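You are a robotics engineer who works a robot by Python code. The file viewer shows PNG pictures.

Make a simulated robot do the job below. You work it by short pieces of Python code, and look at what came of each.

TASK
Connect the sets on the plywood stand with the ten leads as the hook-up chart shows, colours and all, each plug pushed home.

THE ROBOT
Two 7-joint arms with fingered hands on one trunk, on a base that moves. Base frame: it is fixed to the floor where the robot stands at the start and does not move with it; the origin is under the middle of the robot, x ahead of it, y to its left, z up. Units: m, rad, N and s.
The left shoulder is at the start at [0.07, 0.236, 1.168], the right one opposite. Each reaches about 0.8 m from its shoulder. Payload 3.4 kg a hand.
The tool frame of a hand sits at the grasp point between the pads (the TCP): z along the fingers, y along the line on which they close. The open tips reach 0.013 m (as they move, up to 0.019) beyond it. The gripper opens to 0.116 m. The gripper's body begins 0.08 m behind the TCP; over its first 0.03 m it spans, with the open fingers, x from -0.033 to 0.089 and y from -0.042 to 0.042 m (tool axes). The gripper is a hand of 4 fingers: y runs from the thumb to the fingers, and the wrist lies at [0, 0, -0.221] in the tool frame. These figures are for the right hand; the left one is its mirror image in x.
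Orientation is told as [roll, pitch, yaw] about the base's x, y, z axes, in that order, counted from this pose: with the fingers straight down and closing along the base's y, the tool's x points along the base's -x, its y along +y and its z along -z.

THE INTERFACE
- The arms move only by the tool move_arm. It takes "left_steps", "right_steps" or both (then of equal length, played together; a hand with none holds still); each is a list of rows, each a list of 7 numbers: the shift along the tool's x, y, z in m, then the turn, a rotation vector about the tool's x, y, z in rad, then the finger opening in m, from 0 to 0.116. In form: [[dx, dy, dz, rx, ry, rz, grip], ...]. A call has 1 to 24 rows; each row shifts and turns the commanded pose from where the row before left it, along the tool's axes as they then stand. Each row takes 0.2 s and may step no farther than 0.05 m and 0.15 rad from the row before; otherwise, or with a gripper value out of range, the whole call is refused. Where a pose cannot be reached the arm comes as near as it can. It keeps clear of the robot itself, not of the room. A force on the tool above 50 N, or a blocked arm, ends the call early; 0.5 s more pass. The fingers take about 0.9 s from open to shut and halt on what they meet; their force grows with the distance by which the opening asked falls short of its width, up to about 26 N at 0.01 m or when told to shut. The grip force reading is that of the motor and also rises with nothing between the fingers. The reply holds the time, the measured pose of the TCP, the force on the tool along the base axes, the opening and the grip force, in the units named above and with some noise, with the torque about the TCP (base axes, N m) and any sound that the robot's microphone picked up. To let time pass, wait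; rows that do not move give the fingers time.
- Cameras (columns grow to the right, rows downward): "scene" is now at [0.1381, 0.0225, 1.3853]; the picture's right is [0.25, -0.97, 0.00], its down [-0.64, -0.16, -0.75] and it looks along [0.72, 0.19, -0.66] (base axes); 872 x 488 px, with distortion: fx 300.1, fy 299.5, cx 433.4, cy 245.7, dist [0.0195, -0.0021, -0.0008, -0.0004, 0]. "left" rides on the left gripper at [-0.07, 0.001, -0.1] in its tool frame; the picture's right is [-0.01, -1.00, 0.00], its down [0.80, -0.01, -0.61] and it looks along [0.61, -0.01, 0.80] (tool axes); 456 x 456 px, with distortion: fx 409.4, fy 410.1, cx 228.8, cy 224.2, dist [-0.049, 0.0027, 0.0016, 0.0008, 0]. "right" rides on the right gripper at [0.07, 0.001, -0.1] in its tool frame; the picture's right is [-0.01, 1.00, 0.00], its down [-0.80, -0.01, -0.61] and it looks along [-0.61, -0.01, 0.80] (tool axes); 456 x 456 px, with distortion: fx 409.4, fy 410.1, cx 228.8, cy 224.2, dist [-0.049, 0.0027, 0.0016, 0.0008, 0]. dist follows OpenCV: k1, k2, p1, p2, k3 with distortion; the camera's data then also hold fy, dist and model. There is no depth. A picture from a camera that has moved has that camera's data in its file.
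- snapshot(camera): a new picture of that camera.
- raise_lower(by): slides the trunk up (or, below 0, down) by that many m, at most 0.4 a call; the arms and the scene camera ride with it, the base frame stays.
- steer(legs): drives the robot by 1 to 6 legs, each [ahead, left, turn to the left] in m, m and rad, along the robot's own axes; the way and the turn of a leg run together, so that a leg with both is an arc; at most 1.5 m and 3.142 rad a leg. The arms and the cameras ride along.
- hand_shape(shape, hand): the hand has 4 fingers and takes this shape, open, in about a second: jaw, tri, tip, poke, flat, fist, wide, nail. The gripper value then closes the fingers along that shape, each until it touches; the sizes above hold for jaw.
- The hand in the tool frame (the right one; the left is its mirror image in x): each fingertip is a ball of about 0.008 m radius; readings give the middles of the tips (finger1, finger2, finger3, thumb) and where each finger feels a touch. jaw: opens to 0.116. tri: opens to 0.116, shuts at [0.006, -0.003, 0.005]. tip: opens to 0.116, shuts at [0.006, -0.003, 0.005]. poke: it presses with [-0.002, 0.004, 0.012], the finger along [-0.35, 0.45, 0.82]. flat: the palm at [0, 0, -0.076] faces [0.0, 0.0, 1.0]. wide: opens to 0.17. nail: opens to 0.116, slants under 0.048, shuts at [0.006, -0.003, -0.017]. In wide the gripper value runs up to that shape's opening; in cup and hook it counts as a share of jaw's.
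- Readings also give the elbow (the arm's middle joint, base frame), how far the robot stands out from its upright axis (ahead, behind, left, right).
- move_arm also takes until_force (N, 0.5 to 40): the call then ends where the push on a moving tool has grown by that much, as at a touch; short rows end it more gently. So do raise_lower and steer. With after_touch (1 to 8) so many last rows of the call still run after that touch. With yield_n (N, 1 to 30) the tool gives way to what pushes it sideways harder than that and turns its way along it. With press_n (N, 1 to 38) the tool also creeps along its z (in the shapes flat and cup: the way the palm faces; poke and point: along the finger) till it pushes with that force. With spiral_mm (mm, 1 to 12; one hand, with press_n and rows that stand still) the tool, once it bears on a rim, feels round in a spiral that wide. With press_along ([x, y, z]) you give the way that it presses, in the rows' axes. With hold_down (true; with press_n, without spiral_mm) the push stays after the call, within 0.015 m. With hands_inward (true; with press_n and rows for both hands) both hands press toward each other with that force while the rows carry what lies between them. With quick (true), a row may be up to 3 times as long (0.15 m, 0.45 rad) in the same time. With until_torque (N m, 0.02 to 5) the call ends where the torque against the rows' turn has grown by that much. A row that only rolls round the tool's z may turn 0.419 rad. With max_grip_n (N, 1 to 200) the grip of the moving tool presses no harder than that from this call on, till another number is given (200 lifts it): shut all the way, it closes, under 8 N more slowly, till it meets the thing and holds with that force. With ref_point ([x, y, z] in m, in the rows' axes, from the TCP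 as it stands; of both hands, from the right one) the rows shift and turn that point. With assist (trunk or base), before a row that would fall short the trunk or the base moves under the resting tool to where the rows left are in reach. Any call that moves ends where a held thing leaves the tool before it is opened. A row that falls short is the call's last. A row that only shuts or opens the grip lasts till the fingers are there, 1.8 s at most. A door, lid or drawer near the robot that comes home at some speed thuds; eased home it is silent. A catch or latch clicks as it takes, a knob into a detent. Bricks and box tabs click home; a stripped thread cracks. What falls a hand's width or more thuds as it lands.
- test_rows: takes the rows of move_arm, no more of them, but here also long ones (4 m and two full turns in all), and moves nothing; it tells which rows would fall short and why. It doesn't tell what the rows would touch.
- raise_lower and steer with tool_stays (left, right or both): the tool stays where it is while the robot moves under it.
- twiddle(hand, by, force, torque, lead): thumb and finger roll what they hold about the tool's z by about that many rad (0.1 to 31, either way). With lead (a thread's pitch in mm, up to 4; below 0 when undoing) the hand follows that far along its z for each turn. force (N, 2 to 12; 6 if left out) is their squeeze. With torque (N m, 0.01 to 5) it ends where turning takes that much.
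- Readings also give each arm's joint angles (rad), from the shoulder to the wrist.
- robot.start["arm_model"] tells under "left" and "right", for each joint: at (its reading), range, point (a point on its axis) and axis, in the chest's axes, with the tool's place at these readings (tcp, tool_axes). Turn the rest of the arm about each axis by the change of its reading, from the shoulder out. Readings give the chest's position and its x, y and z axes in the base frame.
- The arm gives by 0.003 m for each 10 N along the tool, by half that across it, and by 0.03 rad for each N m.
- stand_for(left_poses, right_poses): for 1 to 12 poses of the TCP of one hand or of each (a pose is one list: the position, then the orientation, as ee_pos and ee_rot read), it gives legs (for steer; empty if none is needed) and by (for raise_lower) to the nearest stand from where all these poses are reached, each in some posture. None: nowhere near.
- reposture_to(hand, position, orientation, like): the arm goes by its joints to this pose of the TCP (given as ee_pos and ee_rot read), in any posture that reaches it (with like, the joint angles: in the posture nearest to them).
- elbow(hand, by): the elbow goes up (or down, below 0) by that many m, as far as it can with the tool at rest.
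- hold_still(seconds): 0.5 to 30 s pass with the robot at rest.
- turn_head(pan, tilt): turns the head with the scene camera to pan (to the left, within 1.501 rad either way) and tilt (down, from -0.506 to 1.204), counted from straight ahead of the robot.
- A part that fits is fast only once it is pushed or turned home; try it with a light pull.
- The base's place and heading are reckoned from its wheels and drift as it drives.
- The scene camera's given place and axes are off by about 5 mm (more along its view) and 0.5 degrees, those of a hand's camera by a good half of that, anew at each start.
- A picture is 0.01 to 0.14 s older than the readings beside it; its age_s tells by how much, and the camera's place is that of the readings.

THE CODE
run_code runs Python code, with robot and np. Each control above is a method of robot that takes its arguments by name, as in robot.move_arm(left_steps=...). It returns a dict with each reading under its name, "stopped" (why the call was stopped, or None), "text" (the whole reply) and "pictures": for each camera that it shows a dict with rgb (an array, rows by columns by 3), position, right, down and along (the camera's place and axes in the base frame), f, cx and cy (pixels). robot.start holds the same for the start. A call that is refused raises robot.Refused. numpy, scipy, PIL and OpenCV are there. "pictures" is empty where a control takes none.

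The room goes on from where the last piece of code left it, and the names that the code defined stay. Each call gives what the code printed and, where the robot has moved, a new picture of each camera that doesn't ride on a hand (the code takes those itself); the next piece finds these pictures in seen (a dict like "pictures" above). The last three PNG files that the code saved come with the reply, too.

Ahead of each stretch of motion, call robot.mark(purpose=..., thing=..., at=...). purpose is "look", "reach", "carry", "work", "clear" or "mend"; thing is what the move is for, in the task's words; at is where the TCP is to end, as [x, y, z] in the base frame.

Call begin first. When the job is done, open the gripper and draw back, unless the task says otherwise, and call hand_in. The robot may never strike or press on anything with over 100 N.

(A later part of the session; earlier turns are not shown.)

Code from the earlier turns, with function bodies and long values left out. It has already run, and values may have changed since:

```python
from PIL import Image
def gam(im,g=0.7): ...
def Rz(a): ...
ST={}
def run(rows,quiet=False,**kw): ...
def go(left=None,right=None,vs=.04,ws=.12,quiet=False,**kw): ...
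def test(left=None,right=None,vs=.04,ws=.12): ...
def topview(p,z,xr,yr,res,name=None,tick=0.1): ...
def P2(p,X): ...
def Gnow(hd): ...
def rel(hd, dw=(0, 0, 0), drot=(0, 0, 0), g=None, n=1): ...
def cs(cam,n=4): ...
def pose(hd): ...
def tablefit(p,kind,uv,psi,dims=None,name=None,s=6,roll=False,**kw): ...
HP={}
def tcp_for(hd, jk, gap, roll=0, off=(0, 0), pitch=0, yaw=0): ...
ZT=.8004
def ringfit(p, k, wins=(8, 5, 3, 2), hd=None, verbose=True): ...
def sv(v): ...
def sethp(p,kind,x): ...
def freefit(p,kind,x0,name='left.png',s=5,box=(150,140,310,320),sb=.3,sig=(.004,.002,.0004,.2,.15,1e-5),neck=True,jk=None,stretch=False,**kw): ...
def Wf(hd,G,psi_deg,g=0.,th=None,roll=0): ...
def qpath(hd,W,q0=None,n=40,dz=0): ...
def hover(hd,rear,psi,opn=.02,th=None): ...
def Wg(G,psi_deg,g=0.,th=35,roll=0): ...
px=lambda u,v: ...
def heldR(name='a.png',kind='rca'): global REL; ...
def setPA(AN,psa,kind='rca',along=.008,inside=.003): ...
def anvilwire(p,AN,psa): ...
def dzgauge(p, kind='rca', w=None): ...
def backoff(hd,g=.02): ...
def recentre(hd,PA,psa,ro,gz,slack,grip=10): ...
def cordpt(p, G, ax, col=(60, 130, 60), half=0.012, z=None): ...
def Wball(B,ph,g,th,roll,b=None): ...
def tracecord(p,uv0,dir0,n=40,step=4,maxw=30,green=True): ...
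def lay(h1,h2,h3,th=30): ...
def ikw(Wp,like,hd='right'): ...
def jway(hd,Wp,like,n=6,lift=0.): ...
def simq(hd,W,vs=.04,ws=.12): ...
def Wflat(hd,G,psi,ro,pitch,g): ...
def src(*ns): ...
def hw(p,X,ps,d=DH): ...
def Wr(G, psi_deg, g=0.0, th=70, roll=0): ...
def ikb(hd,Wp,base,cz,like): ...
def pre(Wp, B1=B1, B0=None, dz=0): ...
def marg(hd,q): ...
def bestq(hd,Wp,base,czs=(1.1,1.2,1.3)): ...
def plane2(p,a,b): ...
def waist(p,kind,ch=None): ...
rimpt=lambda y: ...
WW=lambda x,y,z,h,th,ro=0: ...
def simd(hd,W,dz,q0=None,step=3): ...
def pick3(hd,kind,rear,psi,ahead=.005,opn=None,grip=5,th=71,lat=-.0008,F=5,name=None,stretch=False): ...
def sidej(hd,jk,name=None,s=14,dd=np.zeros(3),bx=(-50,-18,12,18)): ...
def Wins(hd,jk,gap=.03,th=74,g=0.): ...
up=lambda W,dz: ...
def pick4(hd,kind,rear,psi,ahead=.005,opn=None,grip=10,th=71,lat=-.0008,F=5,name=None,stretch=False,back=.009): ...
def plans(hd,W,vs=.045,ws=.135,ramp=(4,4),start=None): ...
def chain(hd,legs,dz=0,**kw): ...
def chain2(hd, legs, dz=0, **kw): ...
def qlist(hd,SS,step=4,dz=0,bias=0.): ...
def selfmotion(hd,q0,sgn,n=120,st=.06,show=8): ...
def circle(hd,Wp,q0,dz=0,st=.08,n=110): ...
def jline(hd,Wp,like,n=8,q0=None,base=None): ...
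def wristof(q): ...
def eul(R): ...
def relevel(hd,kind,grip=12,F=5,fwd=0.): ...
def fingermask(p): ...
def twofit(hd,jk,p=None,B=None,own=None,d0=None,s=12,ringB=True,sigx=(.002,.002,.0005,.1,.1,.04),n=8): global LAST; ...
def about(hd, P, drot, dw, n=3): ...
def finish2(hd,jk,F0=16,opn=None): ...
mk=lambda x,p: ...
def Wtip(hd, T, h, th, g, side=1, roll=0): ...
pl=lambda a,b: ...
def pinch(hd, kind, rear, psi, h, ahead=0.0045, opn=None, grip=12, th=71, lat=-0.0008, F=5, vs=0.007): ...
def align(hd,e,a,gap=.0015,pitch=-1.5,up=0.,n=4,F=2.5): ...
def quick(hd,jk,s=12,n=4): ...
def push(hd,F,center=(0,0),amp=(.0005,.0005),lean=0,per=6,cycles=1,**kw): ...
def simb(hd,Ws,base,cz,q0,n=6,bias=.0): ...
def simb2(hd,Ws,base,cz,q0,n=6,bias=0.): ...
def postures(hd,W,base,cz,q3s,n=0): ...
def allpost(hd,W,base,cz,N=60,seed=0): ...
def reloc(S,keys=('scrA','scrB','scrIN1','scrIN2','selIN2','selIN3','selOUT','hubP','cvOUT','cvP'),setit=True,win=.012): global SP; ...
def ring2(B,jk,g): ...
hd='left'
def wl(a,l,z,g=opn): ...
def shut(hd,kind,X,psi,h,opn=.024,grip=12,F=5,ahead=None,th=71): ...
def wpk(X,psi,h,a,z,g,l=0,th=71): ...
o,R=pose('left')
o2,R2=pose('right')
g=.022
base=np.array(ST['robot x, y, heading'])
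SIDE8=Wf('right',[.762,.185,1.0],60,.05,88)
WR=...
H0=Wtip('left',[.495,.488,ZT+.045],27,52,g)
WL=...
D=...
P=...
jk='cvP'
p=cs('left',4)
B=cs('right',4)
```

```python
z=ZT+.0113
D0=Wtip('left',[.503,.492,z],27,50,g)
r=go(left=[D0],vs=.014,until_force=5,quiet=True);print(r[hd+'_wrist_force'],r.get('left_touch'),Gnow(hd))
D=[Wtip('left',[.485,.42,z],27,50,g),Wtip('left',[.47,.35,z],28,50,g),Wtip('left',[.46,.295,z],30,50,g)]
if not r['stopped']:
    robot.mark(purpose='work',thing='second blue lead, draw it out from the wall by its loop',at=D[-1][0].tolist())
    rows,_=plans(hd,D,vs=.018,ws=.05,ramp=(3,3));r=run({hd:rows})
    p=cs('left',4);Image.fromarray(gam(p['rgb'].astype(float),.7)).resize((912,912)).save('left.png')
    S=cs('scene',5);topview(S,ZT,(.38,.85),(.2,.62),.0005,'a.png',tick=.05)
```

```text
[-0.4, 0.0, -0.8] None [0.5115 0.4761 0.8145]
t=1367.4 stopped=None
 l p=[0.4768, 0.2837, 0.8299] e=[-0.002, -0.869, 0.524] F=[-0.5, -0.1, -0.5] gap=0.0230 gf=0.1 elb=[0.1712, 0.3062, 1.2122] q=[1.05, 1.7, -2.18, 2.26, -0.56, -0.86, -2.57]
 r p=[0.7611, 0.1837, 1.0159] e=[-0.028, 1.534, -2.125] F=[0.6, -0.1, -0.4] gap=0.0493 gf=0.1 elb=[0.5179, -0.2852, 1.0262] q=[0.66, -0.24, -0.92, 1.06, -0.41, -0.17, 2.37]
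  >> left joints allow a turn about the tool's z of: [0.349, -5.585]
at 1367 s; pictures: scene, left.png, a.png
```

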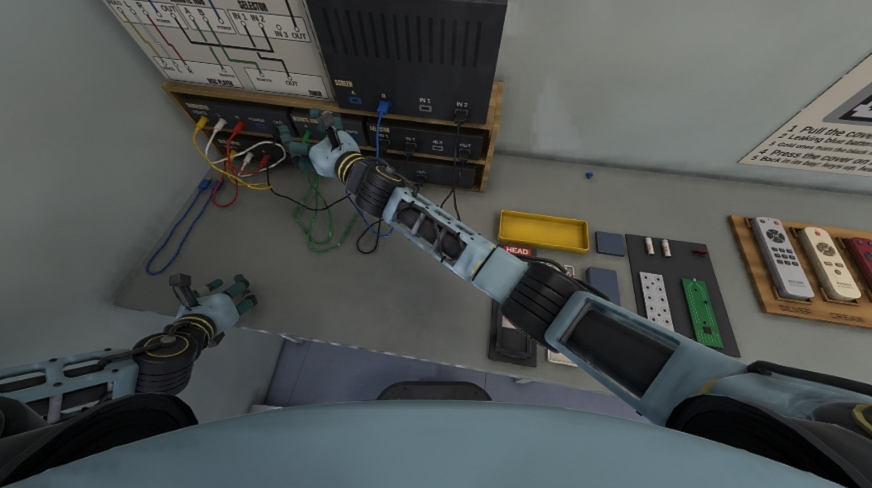

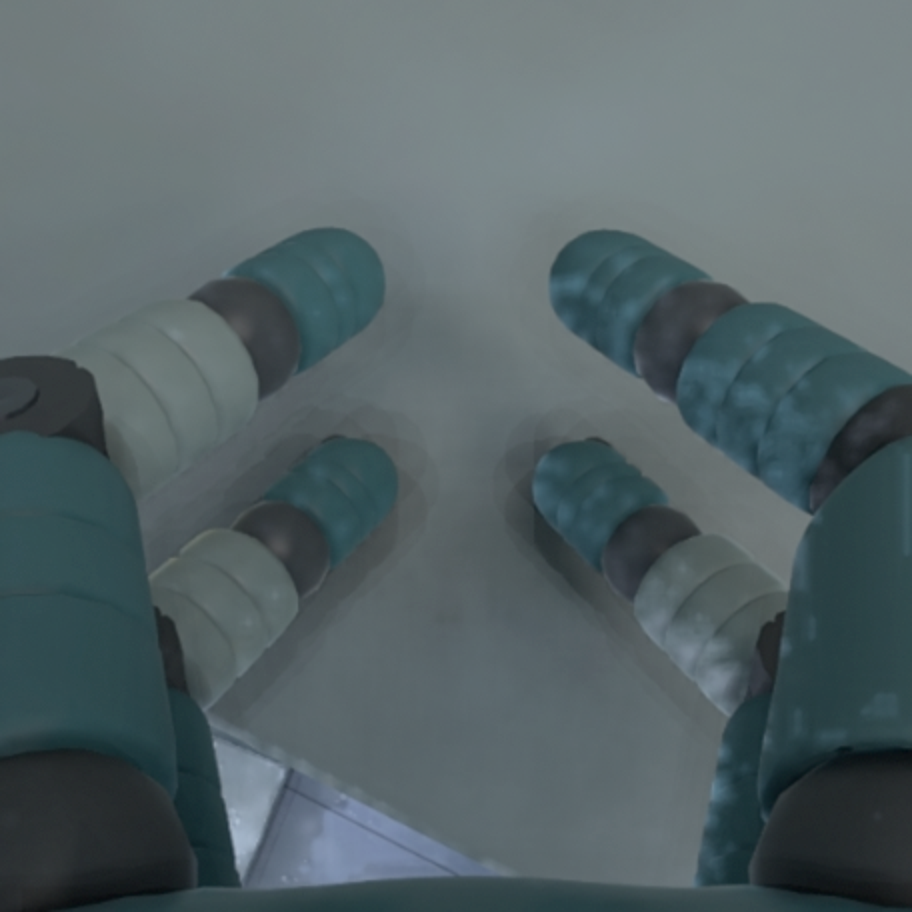

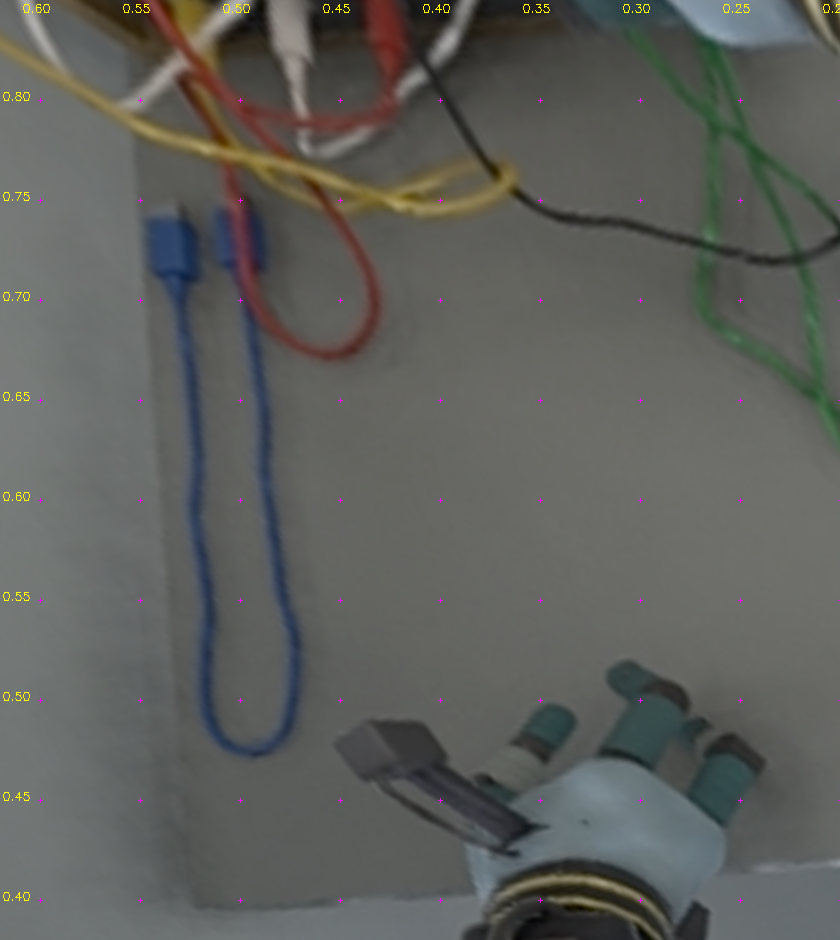

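```python
robot.mark(purpose='mend',thing='second blue lead, its loop',at=D0[0].tolist())
W=[Wtip('left',[.475,.38,ZT+.024],29,52,g),Wtip('left',[.498,.475,ZT+.026],27,54,g),Wtip('left',[.503,.492,ZT+.014],27,54,g)]
r=go(left=W,vs=.04,quiet=True)
r=run({hd:rel(hd,[0,0,-.012],n=6)},until_force=2.5,quiet=True);print(r['stopped'],r[hd+'_wrist_force'],r.get('left_touch'),Gnow(hd))
p=cs('left',3);Image.fromarray(gam(p['rgb'].astype(float),.7)).resize((912,912)).save('left.png')
```

```text
t=1370.9 stopped=stopped in row 6 (left hand): the force on the tool changed by as much as was asked; the commanded pose now lies on the row's line, as far along as the tool got
 l p=[0.5178, 0.4801, 0.8261] e=[-0.004, -0.944, 0.479] F=[0.5, 0.3, 1.5] gap=0.0230 gf=0.1 elb=[0.1975, 0.3148, 1.2037] q=[1.16, 1.62, -2.1, 1.57, -1.13, -0.33, -1.86]
 r p=[0.7611, 0.1838, 1.0159] e=[-0.03, 1.534, -2.126] F=[-1.0, -0.4, 0.7] gap=0.0493 gf=0.0 elb=[0.5172, -0.2829, 1.0242] q=[0.66, -0.24, -0.92, 1.06, -0.41, -0.17, 2.37]
  >> left_touch: [-, [0.0227, 0.0201, 0.0134], [0.0229, -0.0206, 0.0135], -] | left joints allow a turn about the tool's z of: [1.047, -4.887] | stopped in row 6 (left hand): the force on the tool changed by as much as was asked; the commanded pose now lies on the row's line, as far along as the tool got
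stopped in row 6 (left hand): the force on the tool changed by as much as was asked; the commanded pose now lies on the row's line, as far along as the tool got [0.5, 0.3, 1.5] [None, [0.0227, 0.0201, 0.0134], [0.0229, -0.0206, 0.0135], None] [0.5122 0.4756 0.8087]
at 1371 s; pictures: scene, left.png
```

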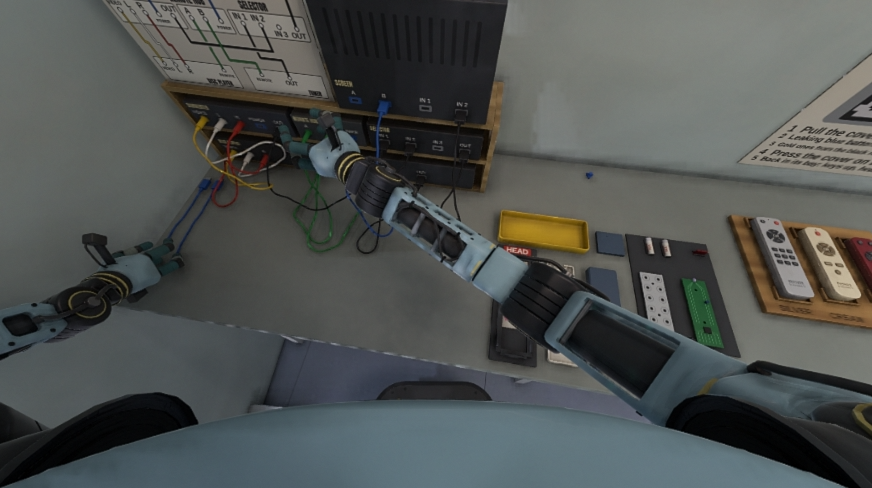

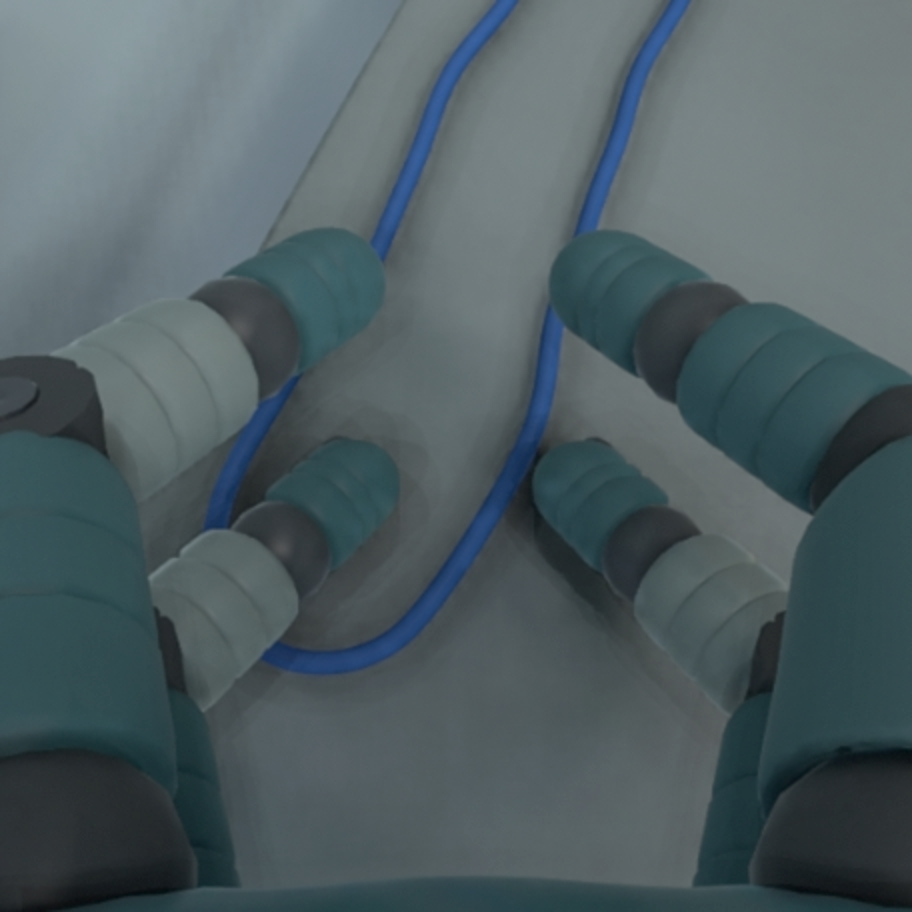

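```python
z=Gnow(hd)[2]+.0003
D=[Wtip('left',[.492,.44,z],27,54,g)]
robot.mark(purpose='work',thing='second blue lead, draw it out from the wall by its loop',at=Wtip('left',[.46,.295,z],30,54,g)[0].tolist())
dn=(pose(hd)[1].T@[0,0,-1.]).tolist()
rows,_=plans(hd,D,vs=.014,ws=.05,ramp=(2,1));r=run({hd:rows},press_n=1,press_along=dn)
p=cs('left',3);Image.fromarray(gam(p['rgb'].astype(float),.7)).resize((912,912)).save('left.png');print(Gnow(hd))
```

```text
t=1372.7 stopped=None
 l p=[0.5053, 0.428, 0.8265] e=[0.0, -0.938, 0.469] F=[0.2, 0.2, 0.2] gap=0.0228 gf=0.0 elb=[0.1753, 0.3087, 1.2152] q=[1.1, 1.69, -2.08, 1.79, -0.88, -0.43, -2.17]
 r p=[0.7611, 0.1838, 1.0159] e=[-0.028, 1.534, -2.125] F=[-0.7, 0.1, -0.5] gap=0.0493 gf=0.0 elb=[0.5191, -0.2878, 1.0268] q=[0.66, -0.24, -0.92, 1.06, -0.41, -0.17, 2.37]
  >> left joints allow a turn about the tool's z of: [0.873, -5.411]
[0.4994 0.4231 0.809 ]
at 1373 s; pictures: scene, left.png
```

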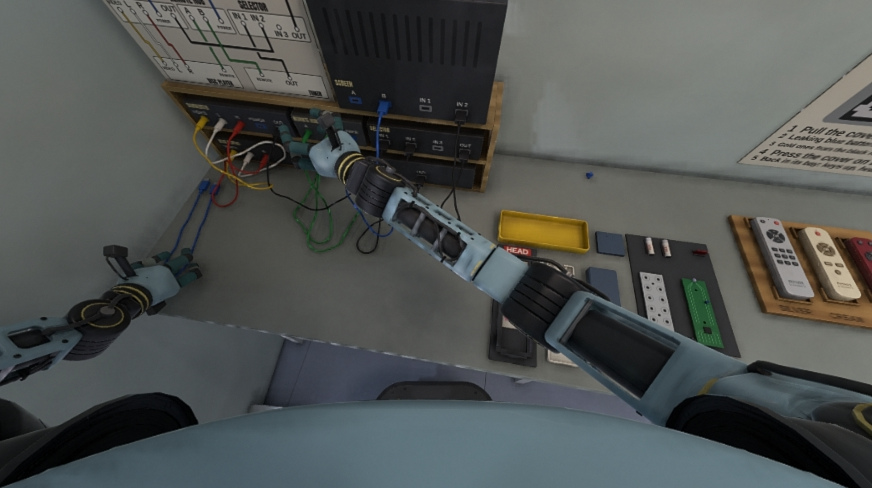

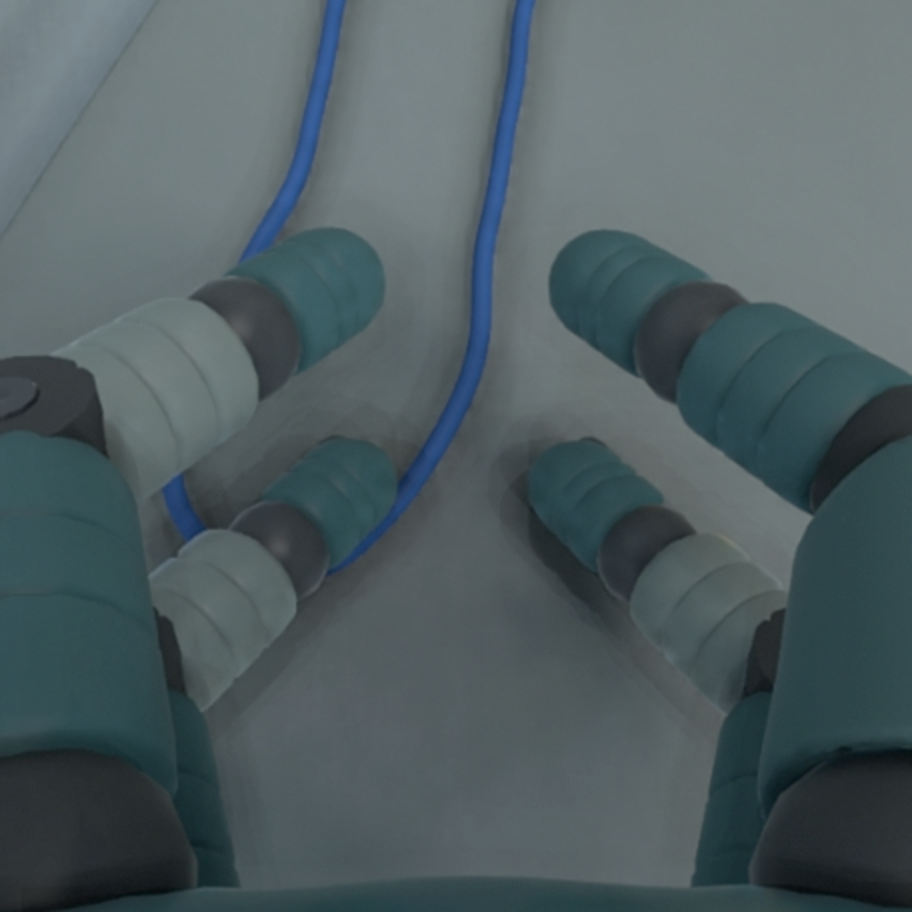

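```python
z=Gnow(hd)[2]
D=[Wtip('left',[.472,.36,z],28,54,g),Wtip('left',[.46,.29,z],30,54,g)]
dn=(pose(hd)[1].T@[0,0,-1.]).tolist()
rows,_=plans(hd,D,vs=.016,ws=.05,ramp=(1,3));r=run({hd:rows},press_n=1,press_along=dn)
p=cs('left',3);Image.fromarray(gam(p['rgb'].astype(float),.7)).resize((912,912)).save('left.png');print(Gnow(hd))
S=cs('scene',5);topview(S,ZT,(.38,.85),(.2,.62),.0005,'a.png',tick=.05)
```

```text
t=1375.6 stopped=None
 l p=[0.4745, 0.2801, 0.8272] e=[0.007, -0.946, 0.514] F=[0.2, 1.2, 0.1] gap=0.0229 gf=0.0 elb=[0.1856, 0.3101, 1.2067] q=[0.93, 1.64, -2.14, 2.24, -0.69, -0.98, -2.45]
 r p=[0.761, 0.1838, 1.0159] e=[-0.028, 1.534, -2.125] F=[-0.2, -0.4, -0.3] gap=0.0493 gf=0.1 elb=[0.519, -0.2836, 1.0232] q=[0.66, -0.24, -0.92, 1.06, -0.41, -0.17, 2.37]
  >> left joints allow a turn about the tool's z of: [0.524, -5.411]
[0.4693 0.2733 0.8091]
at 1376 s; pictures: scene, left.png, a.png
```

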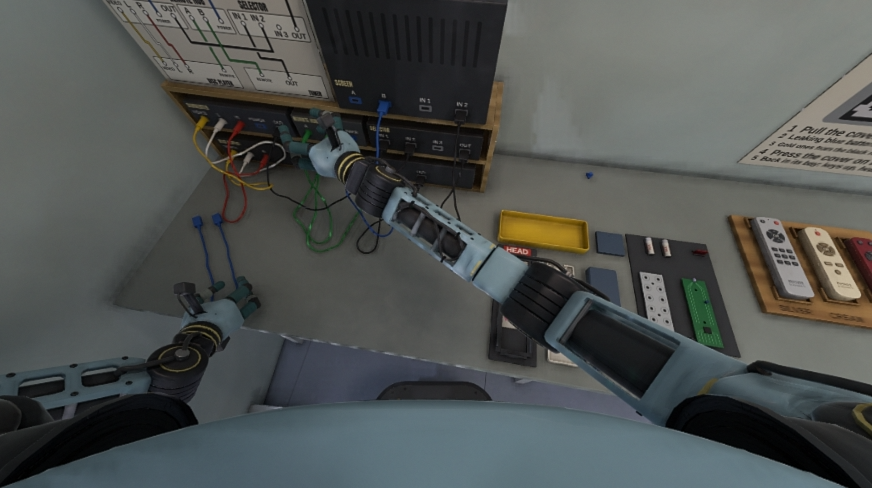

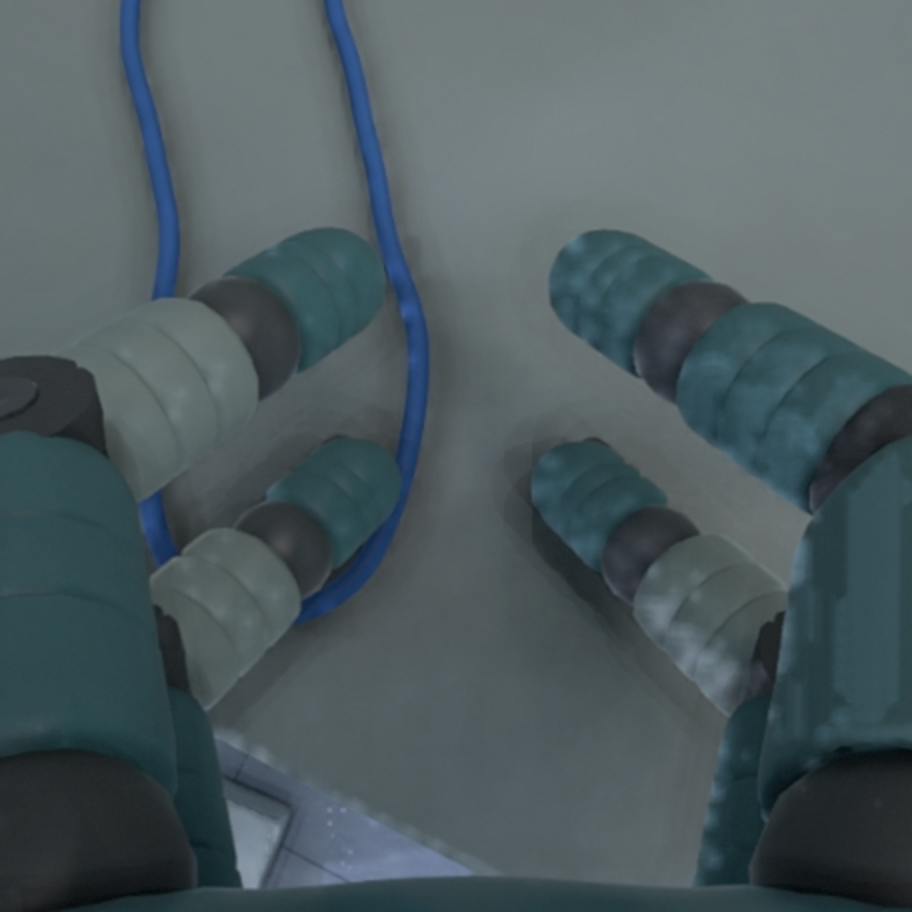

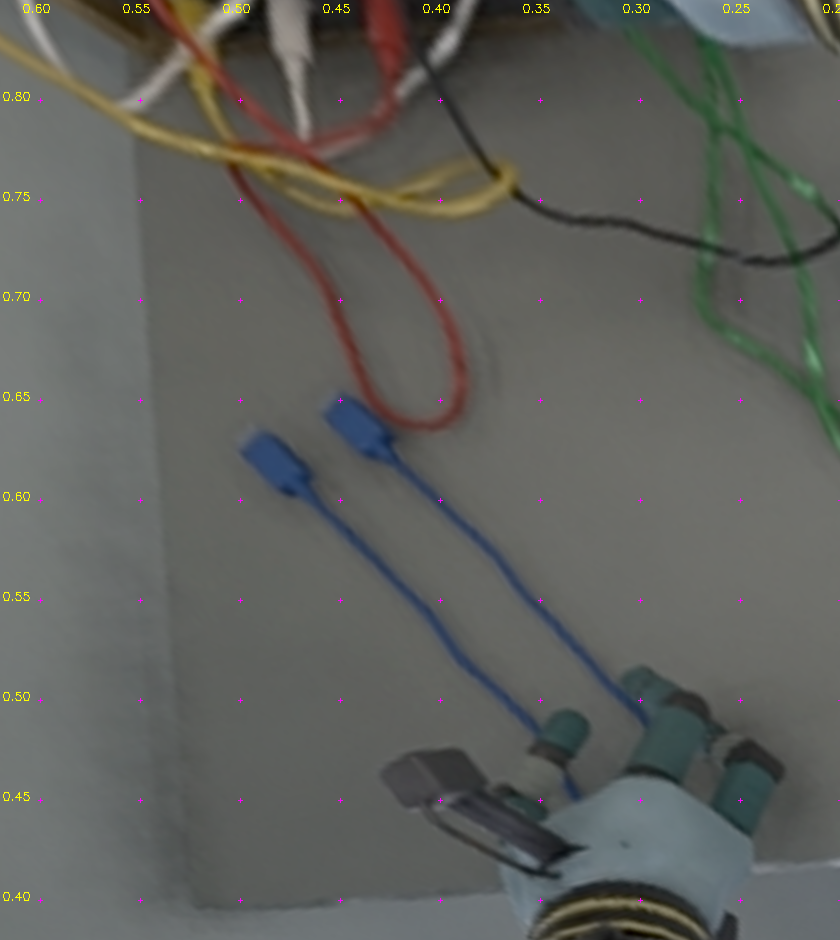

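```python
THING='second blue lead, first plug'
o,R=pose(hd);rr=np.array([.626,.429,ZT+.0046]);psi=np.radians(43)
HB=up(hover('left',rr+Rz(psi)@[-.012,0,0],psi,.022),.004)
WL=[(o+[.004,.005,.02],R,g),Wf('left',[.535,.34,.845],38,g,65),HB]
t_=test(left=WL)
if 'every row' in t_['text']:
    robot.mark(purpose='reach',thing=THING,at=HB[0].tolist())
    r=go(left=WL,vs=.035)
    p=cs('left',5);Image.fromarray(gam(p['rgb'].astype(float),.7)).resize((912,912)).save('left.png')
    X,psi=tablefit(p,'usb',P2(p,rr)[0],psi,name='a.png',usepin=True)
```

```text
7 rows: every row is in reach
left fingertips at the last pose, as now bent (base frame): [[0.605, 0.441, 0.871], [0.597, 0.432, 0.834], [0.622, 0.404, 0.835], [0.631, 0.413, 0.871]]
t=1377.9 stopped=None
 l p=[0.6128, 0.4193, 0.8544] e=[-0.026, -1.258, 0.779] F=[0.6, -0.1, 0.0] gap=0.0229 gf=0.0 elb=[0.2677, 0.3153, 1.1598] q=[1.01, 1.31, -1.93, 1.7, -0.52, -1.03, -2.32]
 r p=[0.7609, 0.1838, 1.0159] e=[-0.027, 1.533, -2.124] F=[0.2, 0.1, 0.5] gap=0.0493 gf=0.0 elb=[0.517, -0.2853, 1.0243] q=[0.66, -0.24, -0.92, 1.06, -0.41, -0.17, 2.37]
  >> left joints allow a turn about the tool's z of: [0.698, -5.411]
edges 123 med 0.26 outl 0.10 bias 0.23; usb rear [0.6269 0.4281 0.805 ] psi 46.2
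at 1378 s; pictures: scene, left.png, a.png
```

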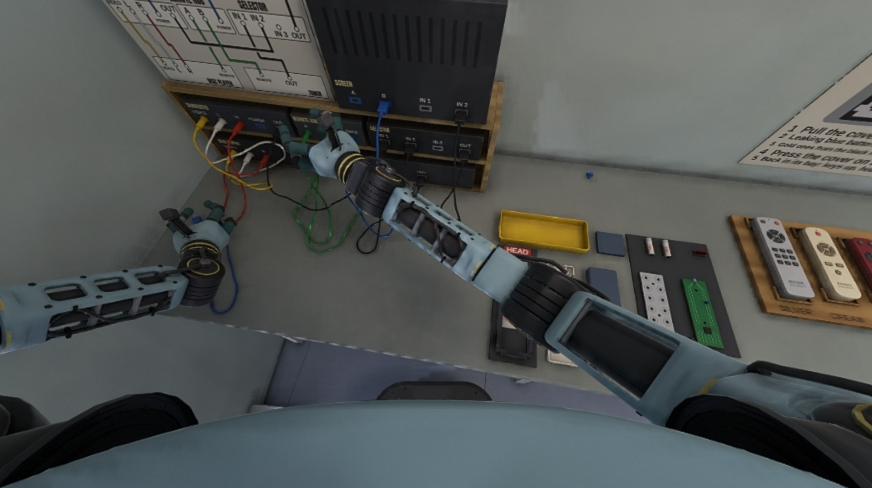

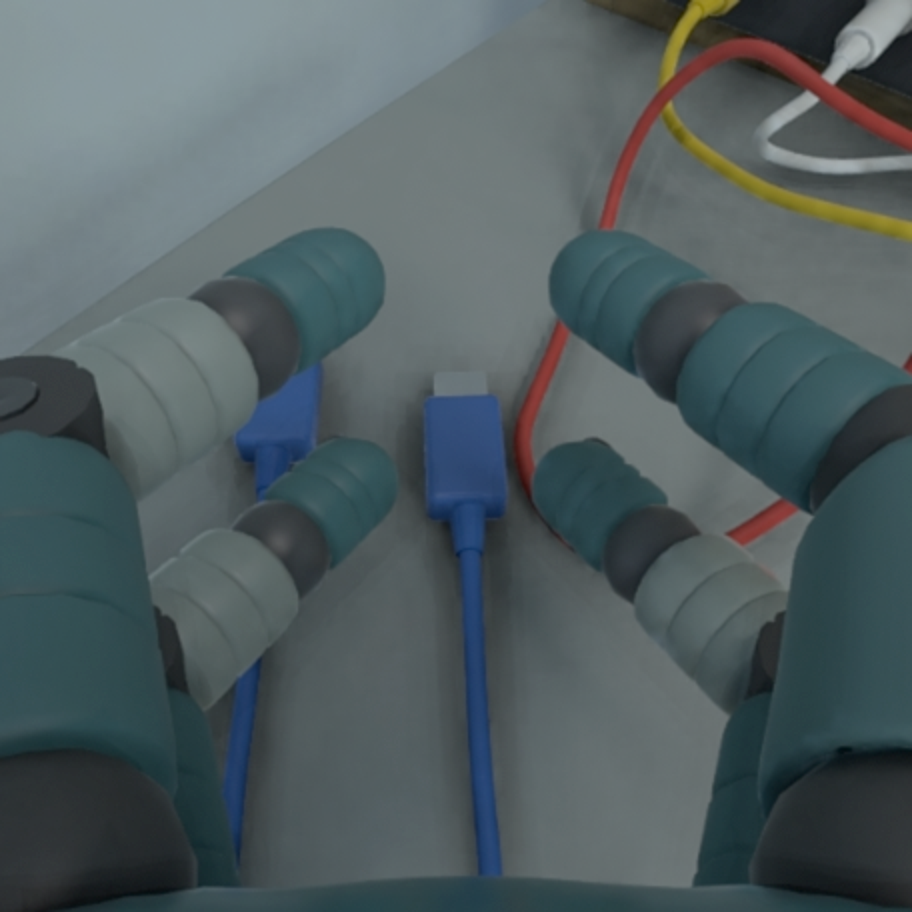

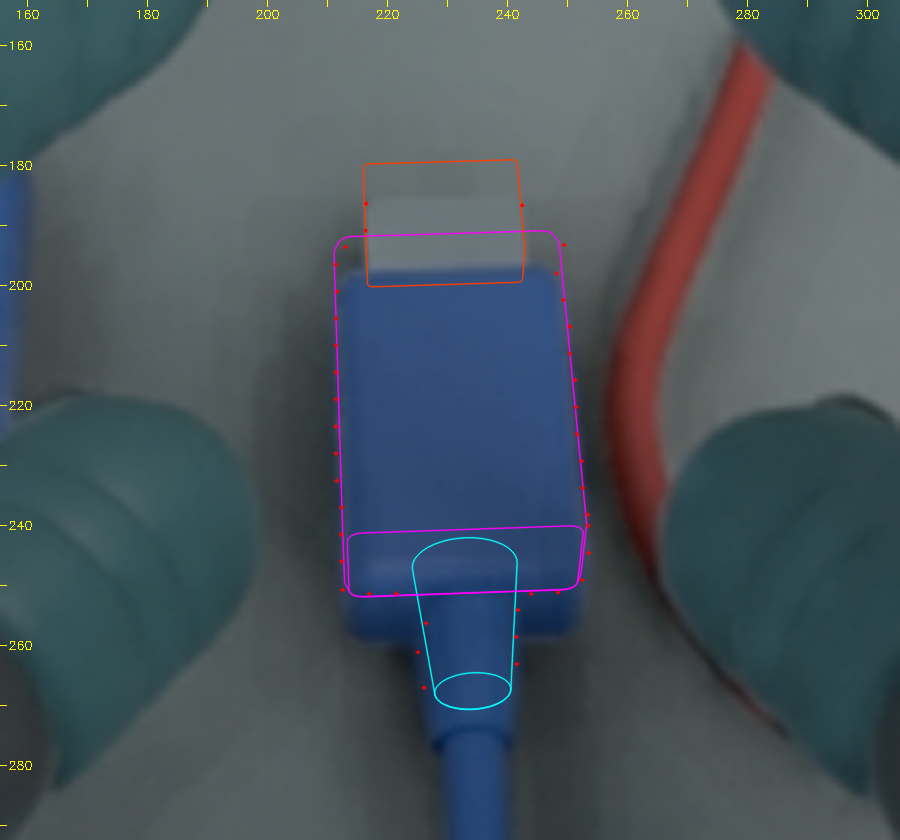

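```python
X,psi=tablefit(p,'usb',(233,253),psi,name=None,usepin=True);hx=np.degrees(psi);opn=.022
W=[wpk(X,psi,hx,-.023,.012,opn,l=.003),wpk(X,psi,hx,-.021,.003,opn,l=.003)]
r=go(left=W,vs=.012,ws=.05,until_force=4,quiet=True)
z0=Gnow(hd)[2]-ZT-.0085;print(z0)
dn=(pose(hd)[1].T@[0,0,-1.]).tolist()
W=[wpk(X,psi,hx,-.016,.0003,opn,l=.002),wpk(X,psi,hx,-.006,.0003,opn,l=-.001),wpk(X,psi,hx,.0055,.0003,opn,l=-.001)]
rows,_=plans(hd,W,vs=.005,ws=.05,ramp=(1,2));r=run({hd:rows},press_n=1,press_along=dn)
p=cs('left',4);X,psi=tablefit(p,'usb',P2(p,X)[0],psi,name='a.png',usepin=True);print(np.round(Rz(-psi)@(Gnow(hd)-X)*1e3,1))
```

```text
edges 171 med 0.19 outl 0.08 bias 0.17; usb rear [0.6243 0.4256 0.805 ] psi 45.8
0.002847880464464221
t=1381.5 stopped=None
 l p=[0.6308, 0.432, 0.8265] e=[-0.006, -1.24, 0.805] F=[-0.6, -1.0, 1.1] gap=0.0222 gf=0.0 elb=[0.2987, 0.3077, 1.14] q=[1.0, 1.17, -1.95, 1.52, -0.45, -1.02, -2.28]
 r p=[0.7611, 0.1837, 1.016] e=[-0.03, 1.533, -2.127] F=[-0.2, -0.2, 0.1] gap=0.0493 gf=0.1 elb=[0.5178, -0.2852, 1.0274] q=[0.66, -0.25, -0.92, 1.06, -0.42, -0.16, 2.37]
  >> left_touch: [-, -, [0.0237, -0.0201, 0.0114], -] | left joints allow a turn about the tool's z of: [0.873, -5.585]
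edges 205 med 0.30 outl 0.05 bias 0.39; usb rear [0.6241 0.4269 0.805 ] psi 45.7
[ 5.3 -1.6  3.4]
at 1382 s; pictures: scene, a.png
```

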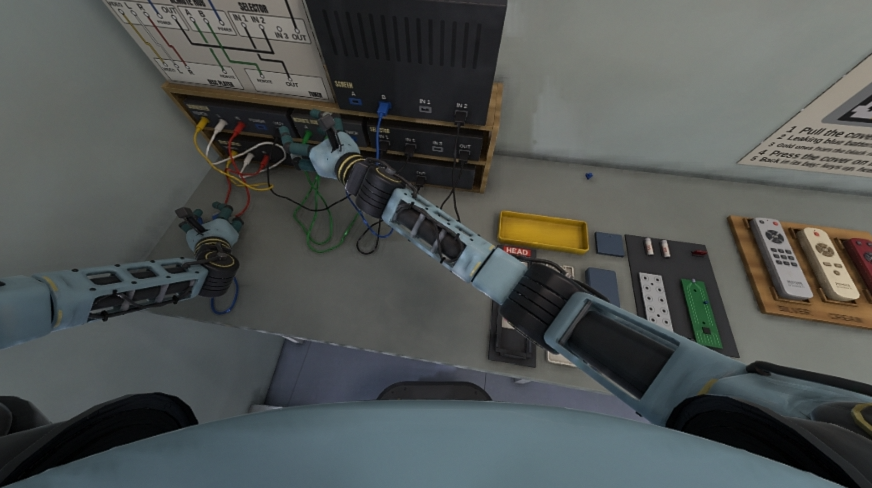

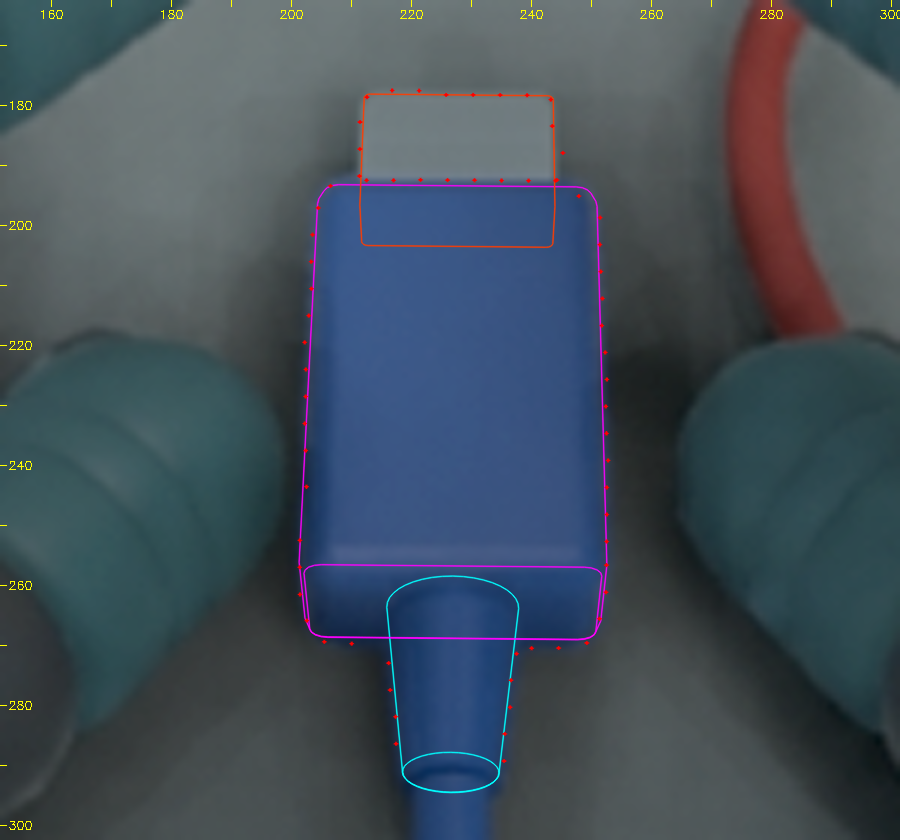

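```python
p=shut(hd,'usb',X,psi,np.radians(46.1),opn=opn,F=6,ahead=.0055)
```

```text
G [0.6293 0.4314 0.8076] [-0.7, 0.6, 4.2] [None, [0.0202, 0.0126, 0.0064], [0.0185, -0.0063, 0.0043], None] [[-0.0187, 0.0064, 0.003], [0.0192, 0.016, 0.0059], [0.0187, -0.0121, 0.0043], [-0.0186, -0.0048, 0.0036]] 1383.7
edges 156 med 0.24 outl 0.09 bias 0.27; left usb ahead,left,dz mm [ 6.67  1.87 -2.86] ypr [-1.3 -1.2 -0. ]
at 1384 s; pictures: scene, left.png
```

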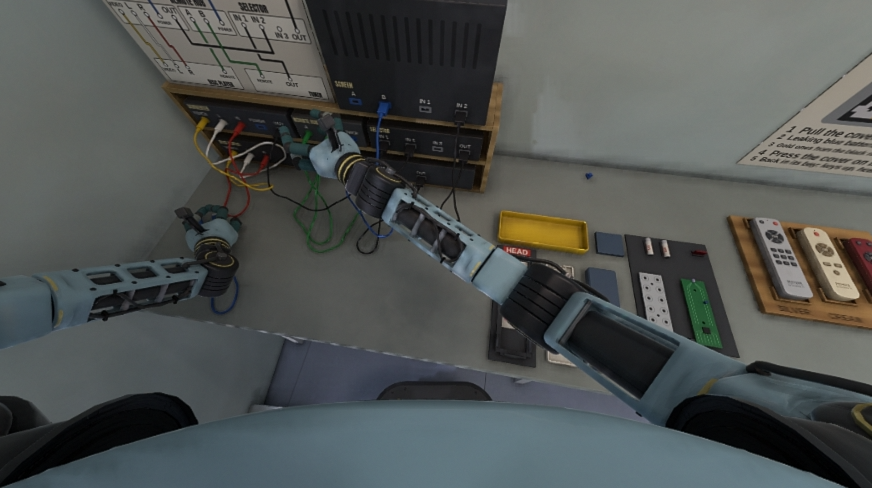

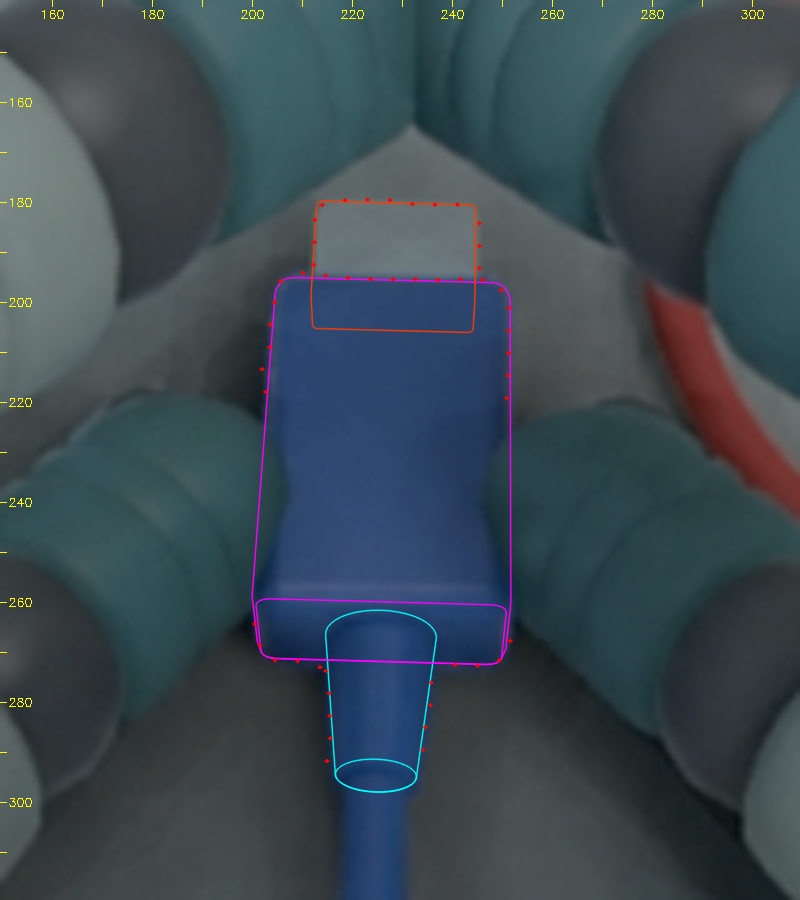

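```python
Pt=tcp_for(hd,jk,.005,off=(0,.006),pitch=np.radians(1.5))
WL=[WW(.628,.428,.83,45,73),WW(.63,.385,.90,34,82),WW(.655,.315,.985,16,88),WW(.71,.315,1.0,5,82),WW(.765,.35,.962,5,73),(Pt[0],Pt[1],0.)]
qpath(hd,WL);t_=test(left=WL)
if 'every row' in t_['text']:
    robot.mark(purpose='carry',thing='second blue lead, first plug to converter POWER',at=Pt[0].tolist())
    rows,_=plans(hd,WL,vs=.032,ws=.11,ramp=(4,4));r=run({hd:rows},max_grip_n=23)
    p=cs(hd,3);x=freefit(p,'usb',HP[hd]['f'],name=None,usepin=True);sethp(p,'usb',x)
    B=cs('right',8);rb=ring2(B,jk,ringfit(B,jk,wins=(6,4,2),verbose=False))
    HP[hd]['f'][4]=np.radians(-4)
    e,a,dl=twofit(hd,jk,p,B,own=(-.7,np.nan),d0=(0,0,0),ringB=rb,sigx=(.002,.002,.0005,.1,.04,.005),usepin=True)
```

```text
[0.63 0.43 0.83] [ 1.    1.15 -1.95  1.49 -0.44 -1.01 -2.27] 0.0001 [0.3  0.3  1.14]
[0.63 0.37 0.94] [ 1.09  1.44 -1.95  1.9  -0.82 -1.04 -2.31] 0.0000 [0.24 0.32 1.18]
[0.7  0.31 1.02] [ 1.24  1.54 -1.82  1.94 -1.06 -0.53 -2.21] 0.0001 [0.22 0.32 1.2 ]
[0.8  0.35 0.97] [ 1.35  1.15 -1.85  1.4  -0.83 -0.17 -2.27] 0.0000 [0.32 0.31 1.19]
12 rows: every row is in reach
left fingertips at the last pose, as now bent (base frame): [[0.807, 0.362, 0.98], [0.794, 0.37, 0.944], [0.796, 0.342, 0.944], [0.809, 0.351, 0.98]]
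t=1388.4 stopped=None
 l p=[0.7953, 0.3558, 0.9638] e=[-0.002, -1.205, 0.103] F=[0.2, -0.1, 0.0] gap=0.0043 gf=23.6 elb=[0.3181, 0.31, 1.187] q=[1.39, 1.17, -1.89, 1.43, -0.82, -0.17, -2.27]
 r p=[0.7612, 0.1838, 1.0159] e=[-0.027, 1.533, -2.123] F=[0.0, -0.2, -0.1] gap=0.0493 gf=0.0 elb=[0.5173, -0.2844, 1.0274] q=[0.66, -0.24, -0.92, 1.06, -0.41, -0.17, 2.37]
  >> left_touch: [-, [0.0188, 0.0107, 0.004], [0.0193, -0.0075, 0.0044], -] | left joints allow a turn about the tool's z of: [1.222, -6.283]
neck -3.75 -0.025; edges 143 med 0.34 outl 0.07 bias 0.38; left usb ahead,left,dz mm [ 6.88  1.33 -2.69] ypr [-1.2 -4.1 -0. ]
edges 186 med 0.28 outl 0.10 bias 0.21; nB 39 ringB [-5.3134 -1.612 ] ring own [-0.7  nan] 
 in hand [ 7.29  1.32 -2.52] [-1.2 -8.   0. ] delta [-0.66 -0.29  1.64] 
 TIP-JACK (in,left,up) [-7.34 -1.96  9.03] ypr [-0.1 -5.1 -0.1]
at 1388 s; pictures: scene, right.png, left.png
```

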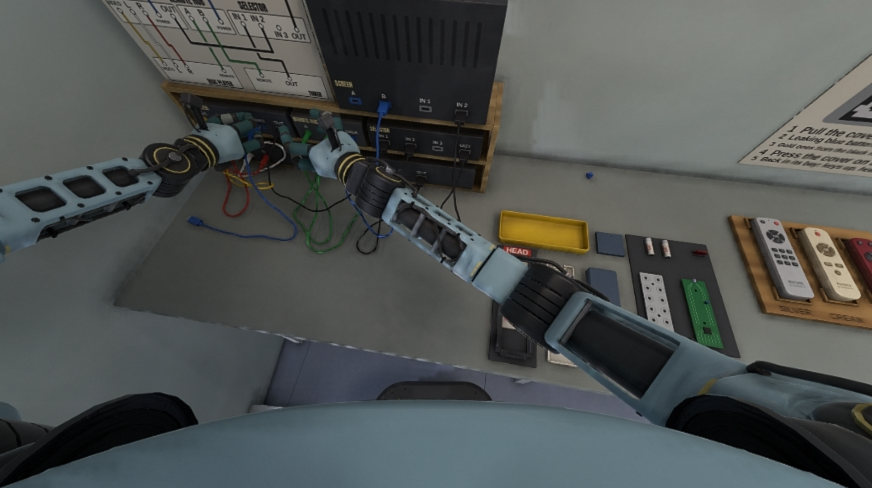

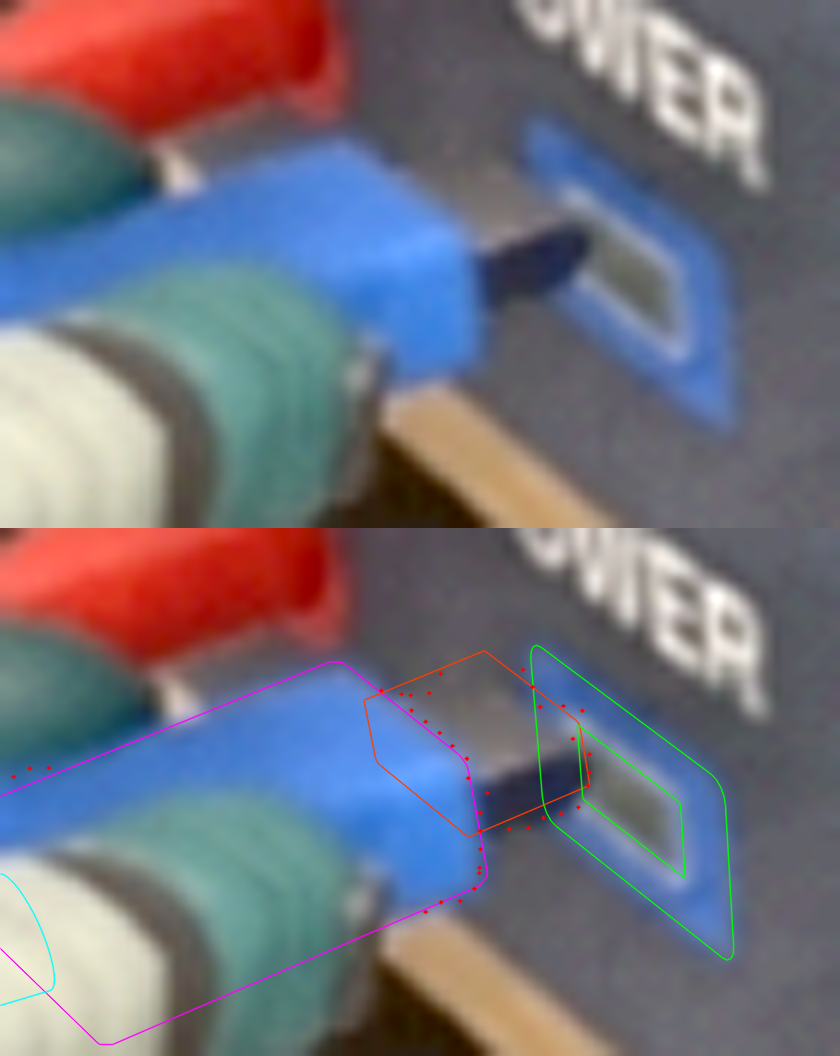

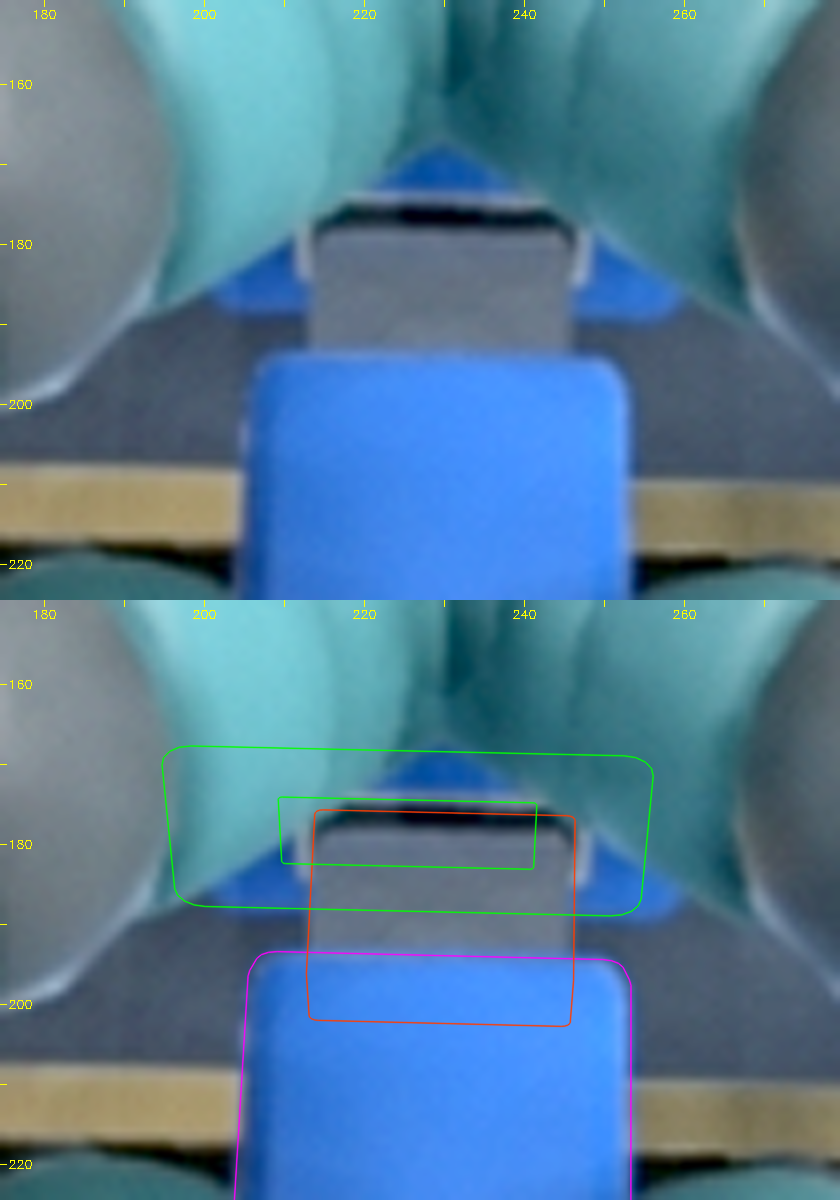

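```python
HP[hd]['f'][4]=np.radians(-4)
e,a,dl=twofit(hd,jk,p,B,own=(4.,np.nan),d0=(0,.0015,0),ringB=rb,sigx=(.002,.002,.0005,.1,.012,.005),usepin=True)
robot.mark(purpose='work',thing='second blue lead, first plug into converter POWER',at=tcp_for(hd,jk,-.0085)[0].tolist())
r=align(hd,e,a,gap=.0018,pitch=-1.5)
p=cs(hd,3);B=cs('right',8);rb=ring2(B,jk,rb);HP[hd]['f'][4]=np.radians(-4)
e,a,dl=twofit(hd,jk,p,B,own=(2,np.nan),d0=dl,ringB=rb,sigx=(.002,.002,.0005,.1,.015,.005),usepin=True)
```

```text
edges 189 med 0.30 outl 0.07 bias 0.29; nB 43 ringB [-5.3134 -1.612 ] ring own [ 4. nan] 
 in hand [ 7.16  1.31 -2.26] [-1.2 -3.9  0. ] delta [-0.09  1.59  1.27] 
 TIP-JACK (in,left,up) [-6.51 -0.06  6.95] ypr [-0.1 -1.  -0.1]
1389.7 [0.6, -0.1, -1.0] []
edges 203 med 0.33 outl 0.10 bias 0.35; nB 57 ringB [-5.1461 -1.8002] ring own [ 2. nan] 
 in hand [ 7.25  1.31 -2.21] [-1.2 -4.   0. ] delta [ 1.45  0.79 -0.36] 
 TIP-JACK (in,left,up) [-1.49  1.2  -0.66] ypr [-0.1 -1.5 -0. ]
at 1390 s; pictures: scene, right.png, left.png
```

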